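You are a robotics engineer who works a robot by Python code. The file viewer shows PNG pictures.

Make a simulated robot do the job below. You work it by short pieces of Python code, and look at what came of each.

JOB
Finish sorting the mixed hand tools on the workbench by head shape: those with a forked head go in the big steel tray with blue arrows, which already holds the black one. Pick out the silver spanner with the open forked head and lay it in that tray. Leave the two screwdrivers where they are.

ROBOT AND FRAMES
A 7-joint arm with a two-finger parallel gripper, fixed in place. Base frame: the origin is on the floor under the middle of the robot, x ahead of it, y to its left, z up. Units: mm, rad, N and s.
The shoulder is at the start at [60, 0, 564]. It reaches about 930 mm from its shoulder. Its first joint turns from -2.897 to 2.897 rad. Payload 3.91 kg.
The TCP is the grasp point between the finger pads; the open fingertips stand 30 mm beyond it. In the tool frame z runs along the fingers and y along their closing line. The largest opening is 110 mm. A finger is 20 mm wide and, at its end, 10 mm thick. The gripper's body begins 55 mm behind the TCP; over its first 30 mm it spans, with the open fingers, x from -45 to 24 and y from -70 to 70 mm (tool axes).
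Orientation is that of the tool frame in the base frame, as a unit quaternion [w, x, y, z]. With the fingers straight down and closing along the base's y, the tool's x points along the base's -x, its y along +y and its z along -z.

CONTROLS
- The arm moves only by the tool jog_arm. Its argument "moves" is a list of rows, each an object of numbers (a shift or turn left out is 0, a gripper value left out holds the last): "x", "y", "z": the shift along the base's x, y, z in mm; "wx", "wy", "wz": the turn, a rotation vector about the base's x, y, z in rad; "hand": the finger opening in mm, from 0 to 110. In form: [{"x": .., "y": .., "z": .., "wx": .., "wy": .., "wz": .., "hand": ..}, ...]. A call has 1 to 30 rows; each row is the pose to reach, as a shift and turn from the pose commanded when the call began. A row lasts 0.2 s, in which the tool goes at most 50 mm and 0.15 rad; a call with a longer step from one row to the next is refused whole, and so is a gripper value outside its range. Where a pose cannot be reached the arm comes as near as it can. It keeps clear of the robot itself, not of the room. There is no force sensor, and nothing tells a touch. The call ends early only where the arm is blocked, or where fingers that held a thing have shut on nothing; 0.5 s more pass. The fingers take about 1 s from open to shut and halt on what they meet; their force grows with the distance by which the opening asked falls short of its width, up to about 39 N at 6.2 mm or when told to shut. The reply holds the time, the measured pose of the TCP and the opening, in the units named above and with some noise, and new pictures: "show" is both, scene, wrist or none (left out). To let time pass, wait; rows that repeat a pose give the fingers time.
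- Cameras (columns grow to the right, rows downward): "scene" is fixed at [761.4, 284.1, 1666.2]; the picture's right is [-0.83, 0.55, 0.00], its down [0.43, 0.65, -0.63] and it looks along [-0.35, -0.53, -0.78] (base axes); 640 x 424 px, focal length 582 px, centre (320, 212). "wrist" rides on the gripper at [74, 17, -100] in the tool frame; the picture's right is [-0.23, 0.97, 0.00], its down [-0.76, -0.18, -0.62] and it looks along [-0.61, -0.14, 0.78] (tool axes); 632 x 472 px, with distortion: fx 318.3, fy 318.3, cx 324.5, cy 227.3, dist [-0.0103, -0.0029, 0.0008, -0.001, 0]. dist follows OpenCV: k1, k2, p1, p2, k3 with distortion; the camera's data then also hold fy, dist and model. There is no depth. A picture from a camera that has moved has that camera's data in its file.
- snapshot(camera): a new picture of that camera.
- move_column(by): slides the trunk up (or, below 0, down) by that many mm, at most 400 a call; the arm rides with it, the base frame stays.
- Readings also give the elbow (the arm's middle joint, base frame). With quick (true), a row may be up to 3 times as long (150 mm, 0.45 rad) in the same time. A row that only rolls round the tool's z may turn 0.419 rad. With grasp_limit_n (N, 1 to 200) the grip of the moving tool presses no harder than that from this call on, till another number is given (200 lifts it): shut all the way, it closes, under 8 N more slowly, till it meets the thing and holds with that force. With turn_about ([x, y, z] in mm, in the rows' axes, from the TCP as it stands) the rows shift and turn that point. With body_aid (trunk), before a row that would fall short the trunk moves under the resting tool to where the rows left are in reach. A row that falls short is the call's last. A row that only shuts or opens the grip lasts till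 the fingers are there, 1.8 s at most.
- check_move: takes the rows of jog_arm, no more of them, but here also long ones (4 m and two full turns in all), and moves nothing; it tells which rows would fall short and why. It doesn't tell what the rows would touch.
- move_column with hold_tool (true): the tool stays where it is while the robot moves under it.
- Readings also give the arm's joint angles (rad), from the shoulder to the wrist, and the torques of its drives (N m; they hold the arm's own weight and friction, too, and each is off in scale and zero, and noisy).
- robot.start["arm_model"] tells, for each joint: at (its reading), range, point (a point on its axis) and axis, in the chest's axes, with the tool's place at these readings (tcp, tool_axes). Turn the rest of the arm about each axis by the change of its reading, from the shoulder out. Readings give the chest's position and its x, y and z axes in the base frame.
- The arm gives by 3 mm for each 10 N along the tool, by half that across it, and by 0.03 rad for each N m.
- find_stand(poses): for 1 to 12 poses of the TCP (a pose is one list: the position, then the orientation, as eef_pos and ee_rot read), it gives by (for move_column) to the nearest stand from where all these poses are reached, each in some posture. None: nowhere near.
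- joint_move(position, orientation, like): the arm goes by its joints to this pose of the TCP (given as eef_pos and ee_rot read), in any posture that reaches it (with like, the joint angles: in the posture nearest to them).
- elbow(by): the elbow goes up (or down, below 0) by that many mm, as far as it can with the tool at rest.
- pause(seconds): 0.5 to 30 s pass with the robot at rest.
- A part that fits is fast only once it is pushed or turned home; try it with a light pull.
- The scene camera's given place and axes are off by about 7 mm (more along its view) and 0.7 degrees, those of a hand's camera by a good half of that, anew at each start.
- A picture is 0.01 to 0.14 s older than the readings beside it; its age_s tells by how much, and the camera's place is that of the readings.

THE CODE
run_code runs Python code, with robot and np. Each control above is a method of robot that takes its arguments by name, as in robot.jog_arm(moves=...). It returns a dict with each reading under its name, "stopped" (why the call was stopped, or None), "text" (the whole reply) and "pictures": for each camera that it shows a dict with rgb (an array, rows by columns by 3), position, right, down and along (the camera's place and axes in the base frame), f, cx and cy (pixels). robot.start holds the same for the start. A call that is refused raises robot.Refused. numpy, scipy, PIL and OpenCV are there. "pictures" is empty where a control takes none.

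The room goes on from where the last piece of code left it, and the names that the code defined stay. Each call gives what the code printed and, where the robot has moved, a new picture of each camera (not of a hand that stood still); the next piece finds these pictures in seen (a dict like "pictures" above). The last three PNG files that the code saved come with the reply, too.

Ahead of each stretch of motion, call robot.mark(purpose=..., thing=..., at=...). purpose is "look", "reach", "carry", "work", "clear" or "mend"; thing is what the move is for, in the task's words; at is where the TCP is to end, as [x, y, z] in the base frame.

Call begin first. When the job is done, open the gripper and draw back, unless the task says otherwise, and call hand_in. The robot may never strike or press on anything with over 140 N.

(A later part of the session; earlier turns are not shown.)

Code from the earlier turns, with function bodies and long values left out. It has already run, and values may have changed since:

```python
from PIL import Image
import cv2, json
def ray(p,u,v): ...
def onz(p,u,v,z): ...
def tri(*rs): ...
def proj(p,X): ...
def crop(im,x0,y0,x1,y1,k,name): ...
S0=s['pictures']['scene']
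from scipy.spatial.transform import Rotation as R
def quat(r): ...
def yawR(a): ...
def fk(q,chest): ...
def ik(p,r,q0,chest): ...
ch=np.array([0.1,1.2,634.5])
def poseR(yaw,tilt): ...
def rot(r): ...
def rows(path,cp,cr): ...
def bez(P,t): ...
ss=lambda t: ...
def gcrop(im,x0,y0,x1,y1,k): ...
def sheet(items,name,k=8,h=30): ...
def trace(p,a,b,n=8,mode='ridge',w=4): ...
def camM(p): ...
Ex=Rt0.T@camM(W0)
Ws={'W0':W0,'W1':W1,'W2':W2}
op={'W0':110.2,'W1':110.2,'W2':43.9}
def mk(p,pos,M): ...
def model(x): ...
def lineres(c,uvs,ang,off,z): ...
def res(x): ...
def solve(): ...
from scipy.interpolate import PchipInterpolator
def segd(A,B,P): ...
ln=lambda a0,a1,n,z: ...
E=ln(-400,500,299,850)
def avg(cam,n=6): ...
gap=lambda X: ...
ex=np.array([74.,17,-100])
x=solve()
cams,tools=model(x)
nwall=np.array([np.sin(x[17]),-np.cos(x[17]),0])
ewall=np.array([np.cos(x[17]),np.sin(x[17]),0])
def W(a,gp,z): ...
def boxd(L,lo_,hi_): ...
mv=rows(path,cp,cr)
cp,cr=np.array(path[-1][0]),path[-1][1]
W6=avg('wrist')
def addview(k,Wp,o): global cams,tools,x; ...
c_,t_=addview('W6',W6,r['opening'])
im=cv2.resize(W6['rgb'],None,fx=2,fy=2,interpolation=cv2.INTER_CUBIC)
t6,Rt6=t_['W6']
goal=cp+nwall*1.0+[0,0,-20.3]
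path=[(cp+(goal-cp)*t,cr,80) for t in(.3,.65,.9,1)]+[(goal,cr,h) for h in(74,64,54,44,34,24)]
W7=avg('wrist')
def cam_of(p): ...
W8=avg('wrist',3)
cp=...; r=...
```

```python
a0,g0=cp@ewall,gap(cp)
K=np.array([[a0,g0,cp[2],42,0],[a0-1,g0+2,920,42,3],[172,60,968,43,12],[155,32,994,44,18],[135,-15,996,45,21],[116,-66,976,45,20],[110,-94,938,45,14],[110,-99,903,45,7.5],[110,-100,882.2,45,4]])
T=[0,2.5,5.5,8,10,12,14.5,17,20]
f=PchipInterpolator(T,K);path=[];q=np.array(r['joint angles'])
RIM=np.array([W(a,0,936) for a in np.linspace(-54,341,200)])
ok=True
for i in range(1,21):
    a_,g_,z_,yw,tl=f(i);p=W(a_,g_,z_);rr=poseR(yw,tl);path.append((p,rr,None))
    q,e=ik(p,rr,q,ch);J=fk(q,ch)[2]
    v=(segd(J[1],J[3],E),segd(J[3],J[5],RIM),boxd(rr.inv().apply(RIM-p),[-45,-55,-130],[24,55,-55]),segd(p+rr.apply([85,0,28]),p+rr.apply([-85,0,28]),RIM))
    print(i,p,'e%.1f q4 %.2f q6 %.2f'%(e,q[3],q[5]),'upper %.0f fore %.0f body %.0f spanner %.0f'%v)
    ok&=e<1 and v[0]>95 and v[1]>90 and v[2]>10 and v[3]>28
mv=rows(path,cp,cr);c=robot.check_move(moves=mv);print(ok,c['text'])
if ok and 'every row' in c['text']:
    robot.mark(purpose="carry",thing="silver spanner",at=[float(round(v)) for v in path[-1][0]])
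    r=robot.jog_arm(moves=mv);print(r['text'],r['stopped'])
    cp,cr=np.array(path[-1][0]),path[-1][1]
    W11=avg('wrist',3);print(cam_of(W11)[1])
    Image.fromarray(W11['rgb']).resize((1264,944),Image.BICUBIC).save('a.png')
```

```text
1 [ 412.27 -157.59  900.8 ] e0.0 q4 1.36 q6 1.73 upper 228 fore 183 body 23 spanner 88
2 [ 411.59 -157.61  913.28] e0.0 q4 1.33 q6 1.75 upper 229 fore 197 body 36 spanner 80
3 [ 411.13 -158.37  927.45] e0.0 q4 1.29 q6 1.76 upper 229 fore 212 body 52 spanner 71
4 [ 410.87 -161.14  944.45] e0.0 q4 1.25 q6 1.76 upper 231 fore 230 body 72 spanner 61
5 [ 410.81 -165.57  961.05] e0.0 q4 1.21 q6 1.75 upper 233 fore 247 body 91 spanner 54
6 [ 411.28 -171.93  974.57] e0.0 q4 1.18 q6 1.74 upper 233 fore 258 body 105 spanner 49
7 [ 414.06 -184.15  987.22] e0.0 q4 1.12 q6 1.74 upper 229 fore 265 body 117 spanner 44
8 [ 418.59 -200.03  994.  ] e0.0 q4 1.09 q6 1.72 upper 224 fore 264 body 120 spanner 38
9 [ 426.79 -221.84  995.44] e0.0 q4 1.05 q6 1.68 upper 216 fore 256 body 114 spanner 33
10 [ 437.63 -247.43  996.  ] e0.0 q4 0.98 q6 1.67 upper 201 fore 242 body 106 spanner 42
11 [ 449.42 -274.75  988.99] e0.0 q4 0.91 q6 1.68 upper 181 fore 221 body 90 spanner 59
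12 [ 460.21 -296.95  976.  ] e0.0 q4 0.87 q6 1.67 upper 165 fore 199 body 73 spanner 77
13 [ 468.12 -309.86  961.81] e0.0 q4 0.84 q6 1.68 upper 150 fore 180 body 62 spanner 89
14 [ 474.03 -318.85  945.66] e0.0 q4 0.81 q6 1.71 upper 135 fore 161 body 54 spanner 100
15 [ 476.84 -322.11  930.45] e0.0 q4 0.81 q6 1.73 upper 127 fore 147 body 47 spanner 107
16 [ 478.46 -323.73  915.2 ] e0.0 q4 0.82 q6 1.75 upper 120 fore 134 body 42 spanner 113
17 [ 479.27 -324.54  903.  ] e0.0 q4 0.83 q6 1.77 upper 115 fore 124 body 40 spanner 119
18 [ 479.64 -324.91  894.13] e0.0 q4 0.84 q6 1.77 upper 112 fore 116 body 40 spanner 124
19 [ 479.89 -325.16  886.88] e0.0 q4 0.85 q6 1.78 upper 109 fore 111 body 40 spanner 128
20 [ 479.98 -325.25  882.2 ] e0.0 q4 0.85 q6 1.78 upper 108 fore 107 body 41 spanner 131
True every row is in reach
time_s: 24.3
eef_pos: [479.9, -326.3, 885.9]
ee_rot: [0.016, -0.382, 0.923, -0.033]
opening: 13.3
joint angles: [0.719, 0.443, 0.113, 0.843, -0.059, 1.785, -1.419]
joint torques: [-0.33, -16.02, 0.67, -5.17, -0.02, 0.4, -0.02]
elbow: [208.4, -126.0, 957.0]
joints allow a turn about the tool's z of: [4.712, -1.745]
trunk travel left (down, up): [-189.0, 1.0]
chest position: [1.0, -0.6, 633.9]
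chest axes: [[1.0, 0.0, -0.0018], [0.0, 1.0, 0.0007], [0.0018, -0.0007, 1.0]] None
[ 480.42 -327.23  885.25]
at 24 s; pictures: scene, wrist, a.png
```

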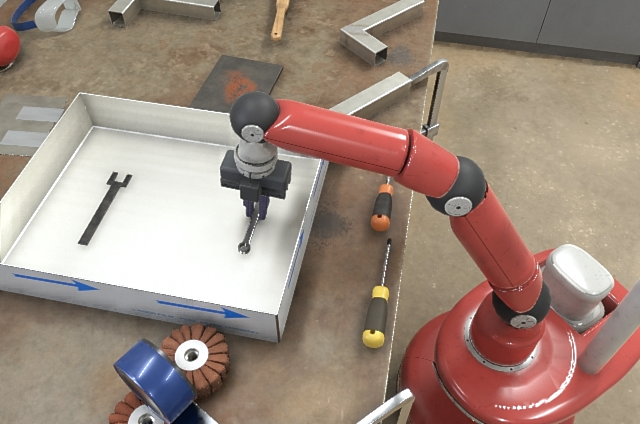

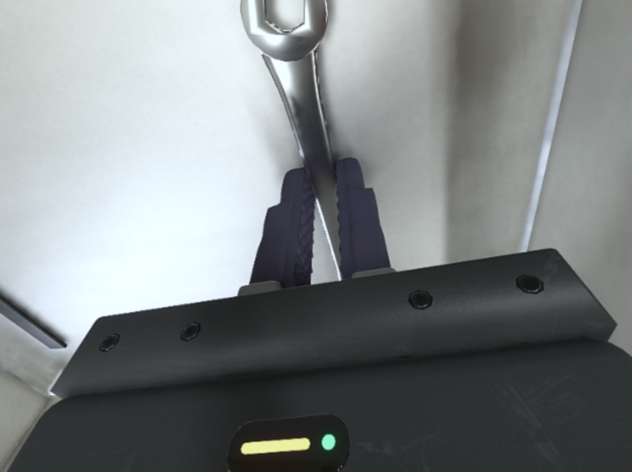

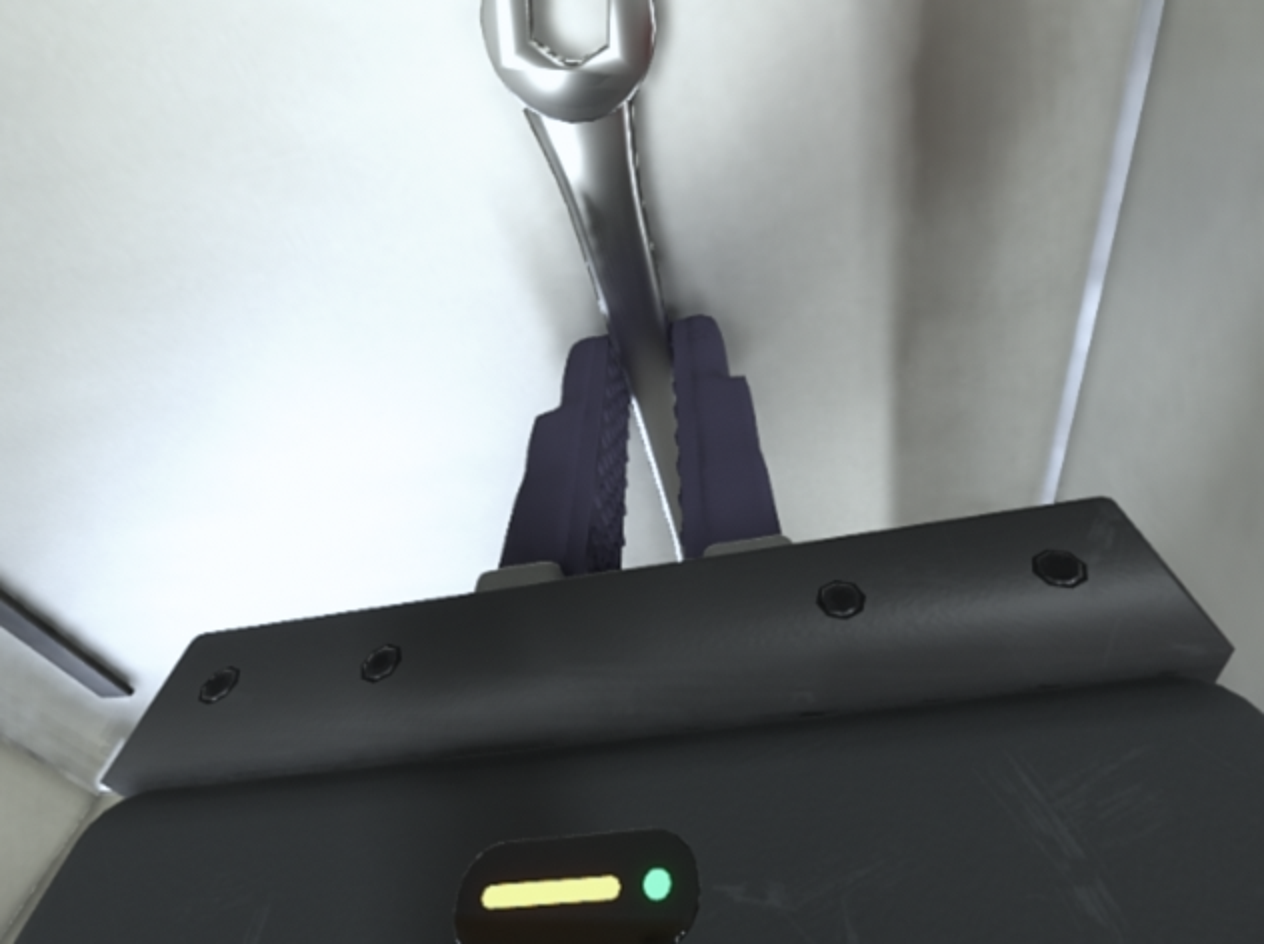

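```python
K=np.array([[110,-100,884.5,45,4,34],[110,-99,905,45,7.5,40],[110,-93,942,45,14,56],[116,-62,984,45,21,70],[130,-10,1004,45,23,80],[145,50,1008,45,21,80]])
f=PchipInterpolator([0,2,4,6,8,11],K)
path=[(W(110,-100,884),cr,24),(W(110,-100,884.5),cr,34)]
for i in range(1,12):
    a_,g_,z_,yw,tl,h=f(i);p=W(a_,g_,z_);rr=poseR(yw,tl);path.append((p,rr,h));L=rr.inv().apply(RIM-p)
    d_=min(boxd(L,[-45,-55,-130],[24,55,-55]),boxd(L,[-12,-h/2-15,-55],[12,h/2+15,30]));print(round(d_),end=' ');assert d_>18
mv=rows(path,cp,cr);c=robot.check_move(moves=mv);print(c['text'])
if 'every row' in c['text']:
    robot.mark(purpose="clear",thing="silver spanner",at=[float(round(v)) for v in path[-1][0]])
    r=robot.jog_arm(moves=mv);print(r['text'],r['stopped'])
    S9=avg('scene')
    Image.fromarray(np.vstack([cv2.resize(p['rgb'][60:380,0:470],None,fx=2.2,fy=2.2,interpolation=cv2.INTER_CUBIC) for p in (S0,S9)])).save('a.png')
```

```text
40 41 45 49 39 25 13 Traceback (most recent call last):
  File "code23", line 7, in <module>
    d_=min(boxd(L,[-45,-55,-130],[24,55,-55]),boxd(L,[-12,-h/2-15,-55],[12,h/2+15,30]));print(round(d_),end=' ');assert d_>18
                                                                                                                        ^^^^^
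AssertionError
at 24 s; pictures: none, as the robot has not moved
```

```python
K=np.array([[110,-100,884.5,45,4,34],[110,-99,905,45,7.5,34],[110,-93,944,45,14,34],[116,-64,990,45,22,34],[130,-10,1010,45,24,34],[145,50,1012,45,22,70]])
f=PchipInterpolator([0,2,4,6,8,11],K)
path=[(W(110,-100,884),cr,24),(W(110,-100,884.5),cr,34)]
for i in range(1,12):
    a_,g_,z_,yw,tl,h=f(i);p=W(a_,g_,z_);rr=poseR(yw,tl);path.append((p,rr,h));L=rr.inv().apply(RIM-p)
    d_=min(boxd(L,[-45,-55,-130],[24,55,-55]),boxd(L,[-12,-h/2-15,-55],[12,h/2+15,30]));print(round(d_),end=' ');assert d_>18
mv=rows(path,cp,cr);c=robot.check_move(moves=mv);print(c['text'])
if 'every row' in c['text']:
    robot.mark(purpose="clear",thing="silver spanner",at=[float(round(v)) for v in path[-1][0]])
    r=robot.jog_arm(moves=mv);print(r['text'],r['stopped'])
    S9=avg('scene')
    Image.fromarray(np.vstack([cv2.resize(p['rgb'][60:380,0:470],None,fx=2.2,fy=2.2,interpolation=cv2.INTER_CUBIC) for p in (S0,S9)])).save('a.png')
```

```text
40 41 45 55 56 48 34 34 44 52 59 every row is in reach
time_s: 27.5
eef_pos: [397.2, -194.1, 1012.1]
ee_rot: [0.074, -0.375, 0.907, -0.178]
opening: 70.1
joint angles: [0.609, -0.035, 0.141, 1.129, -0.113, 1.676, -1.285]
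joint torques: [0.05, -7.36, 0.52, -6.13, -0.08, -0.46, -0.02]
elbow: [81.1, -7.9, 1007.6]
joints allow a turn about the tool's z of: [4.189, -1.571]
trunk travel left (down, up): [-189.0, 1.0]
chest position: [0.4, 0.7, 634.5]
chest axes: [[1.0, 0.0, -0.0007], [0.0, 1.0, -0.0005], [0.0007, 0.0005, 1.0]] None
at 27 s; pictures: scene, wrist, a.png
```

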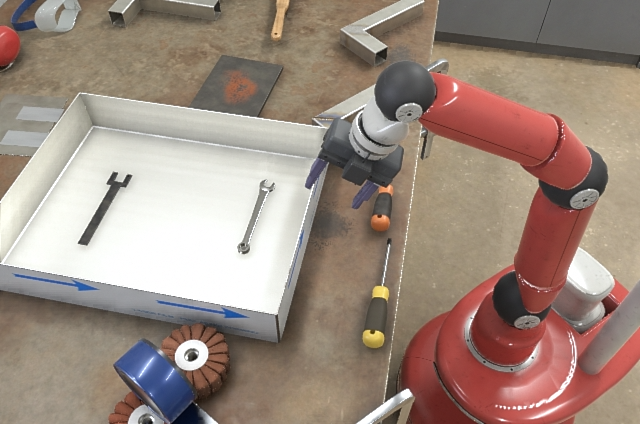

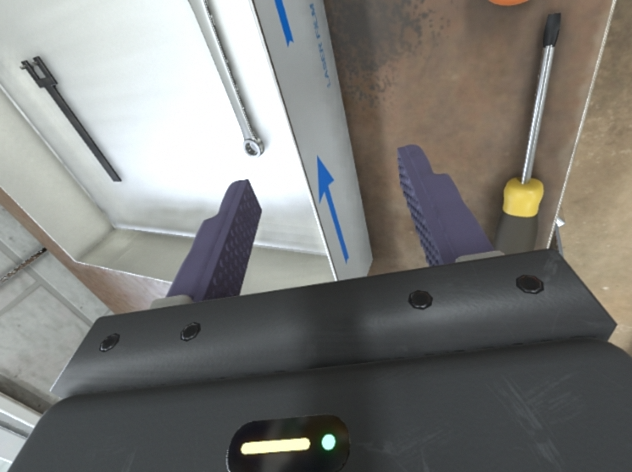

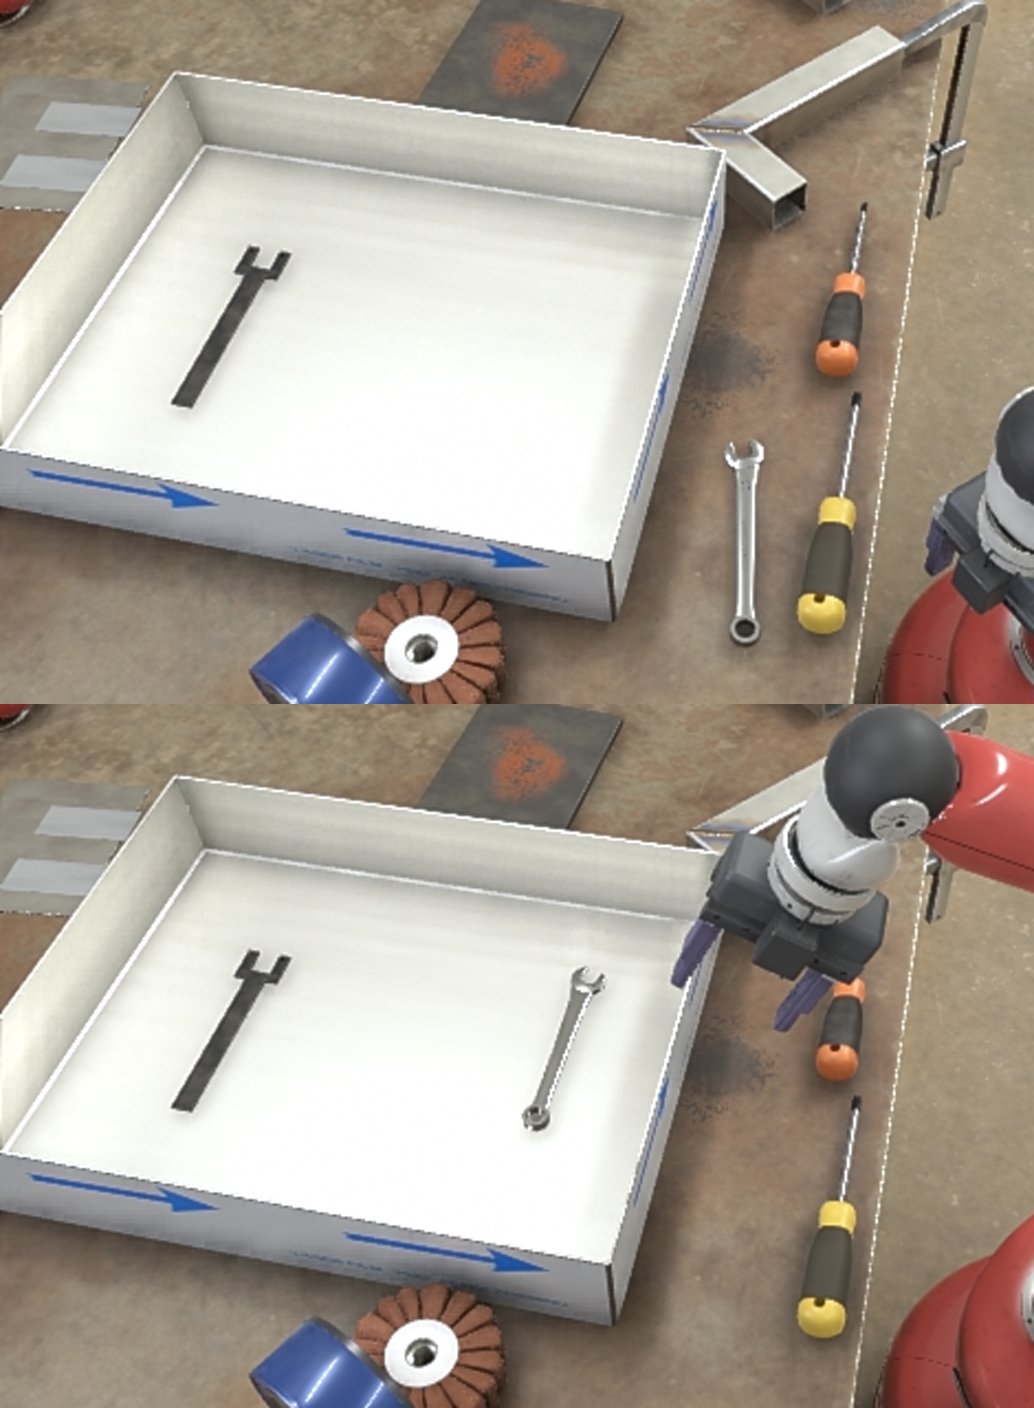

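Request:
hand_in()

```text
Handed in.
```

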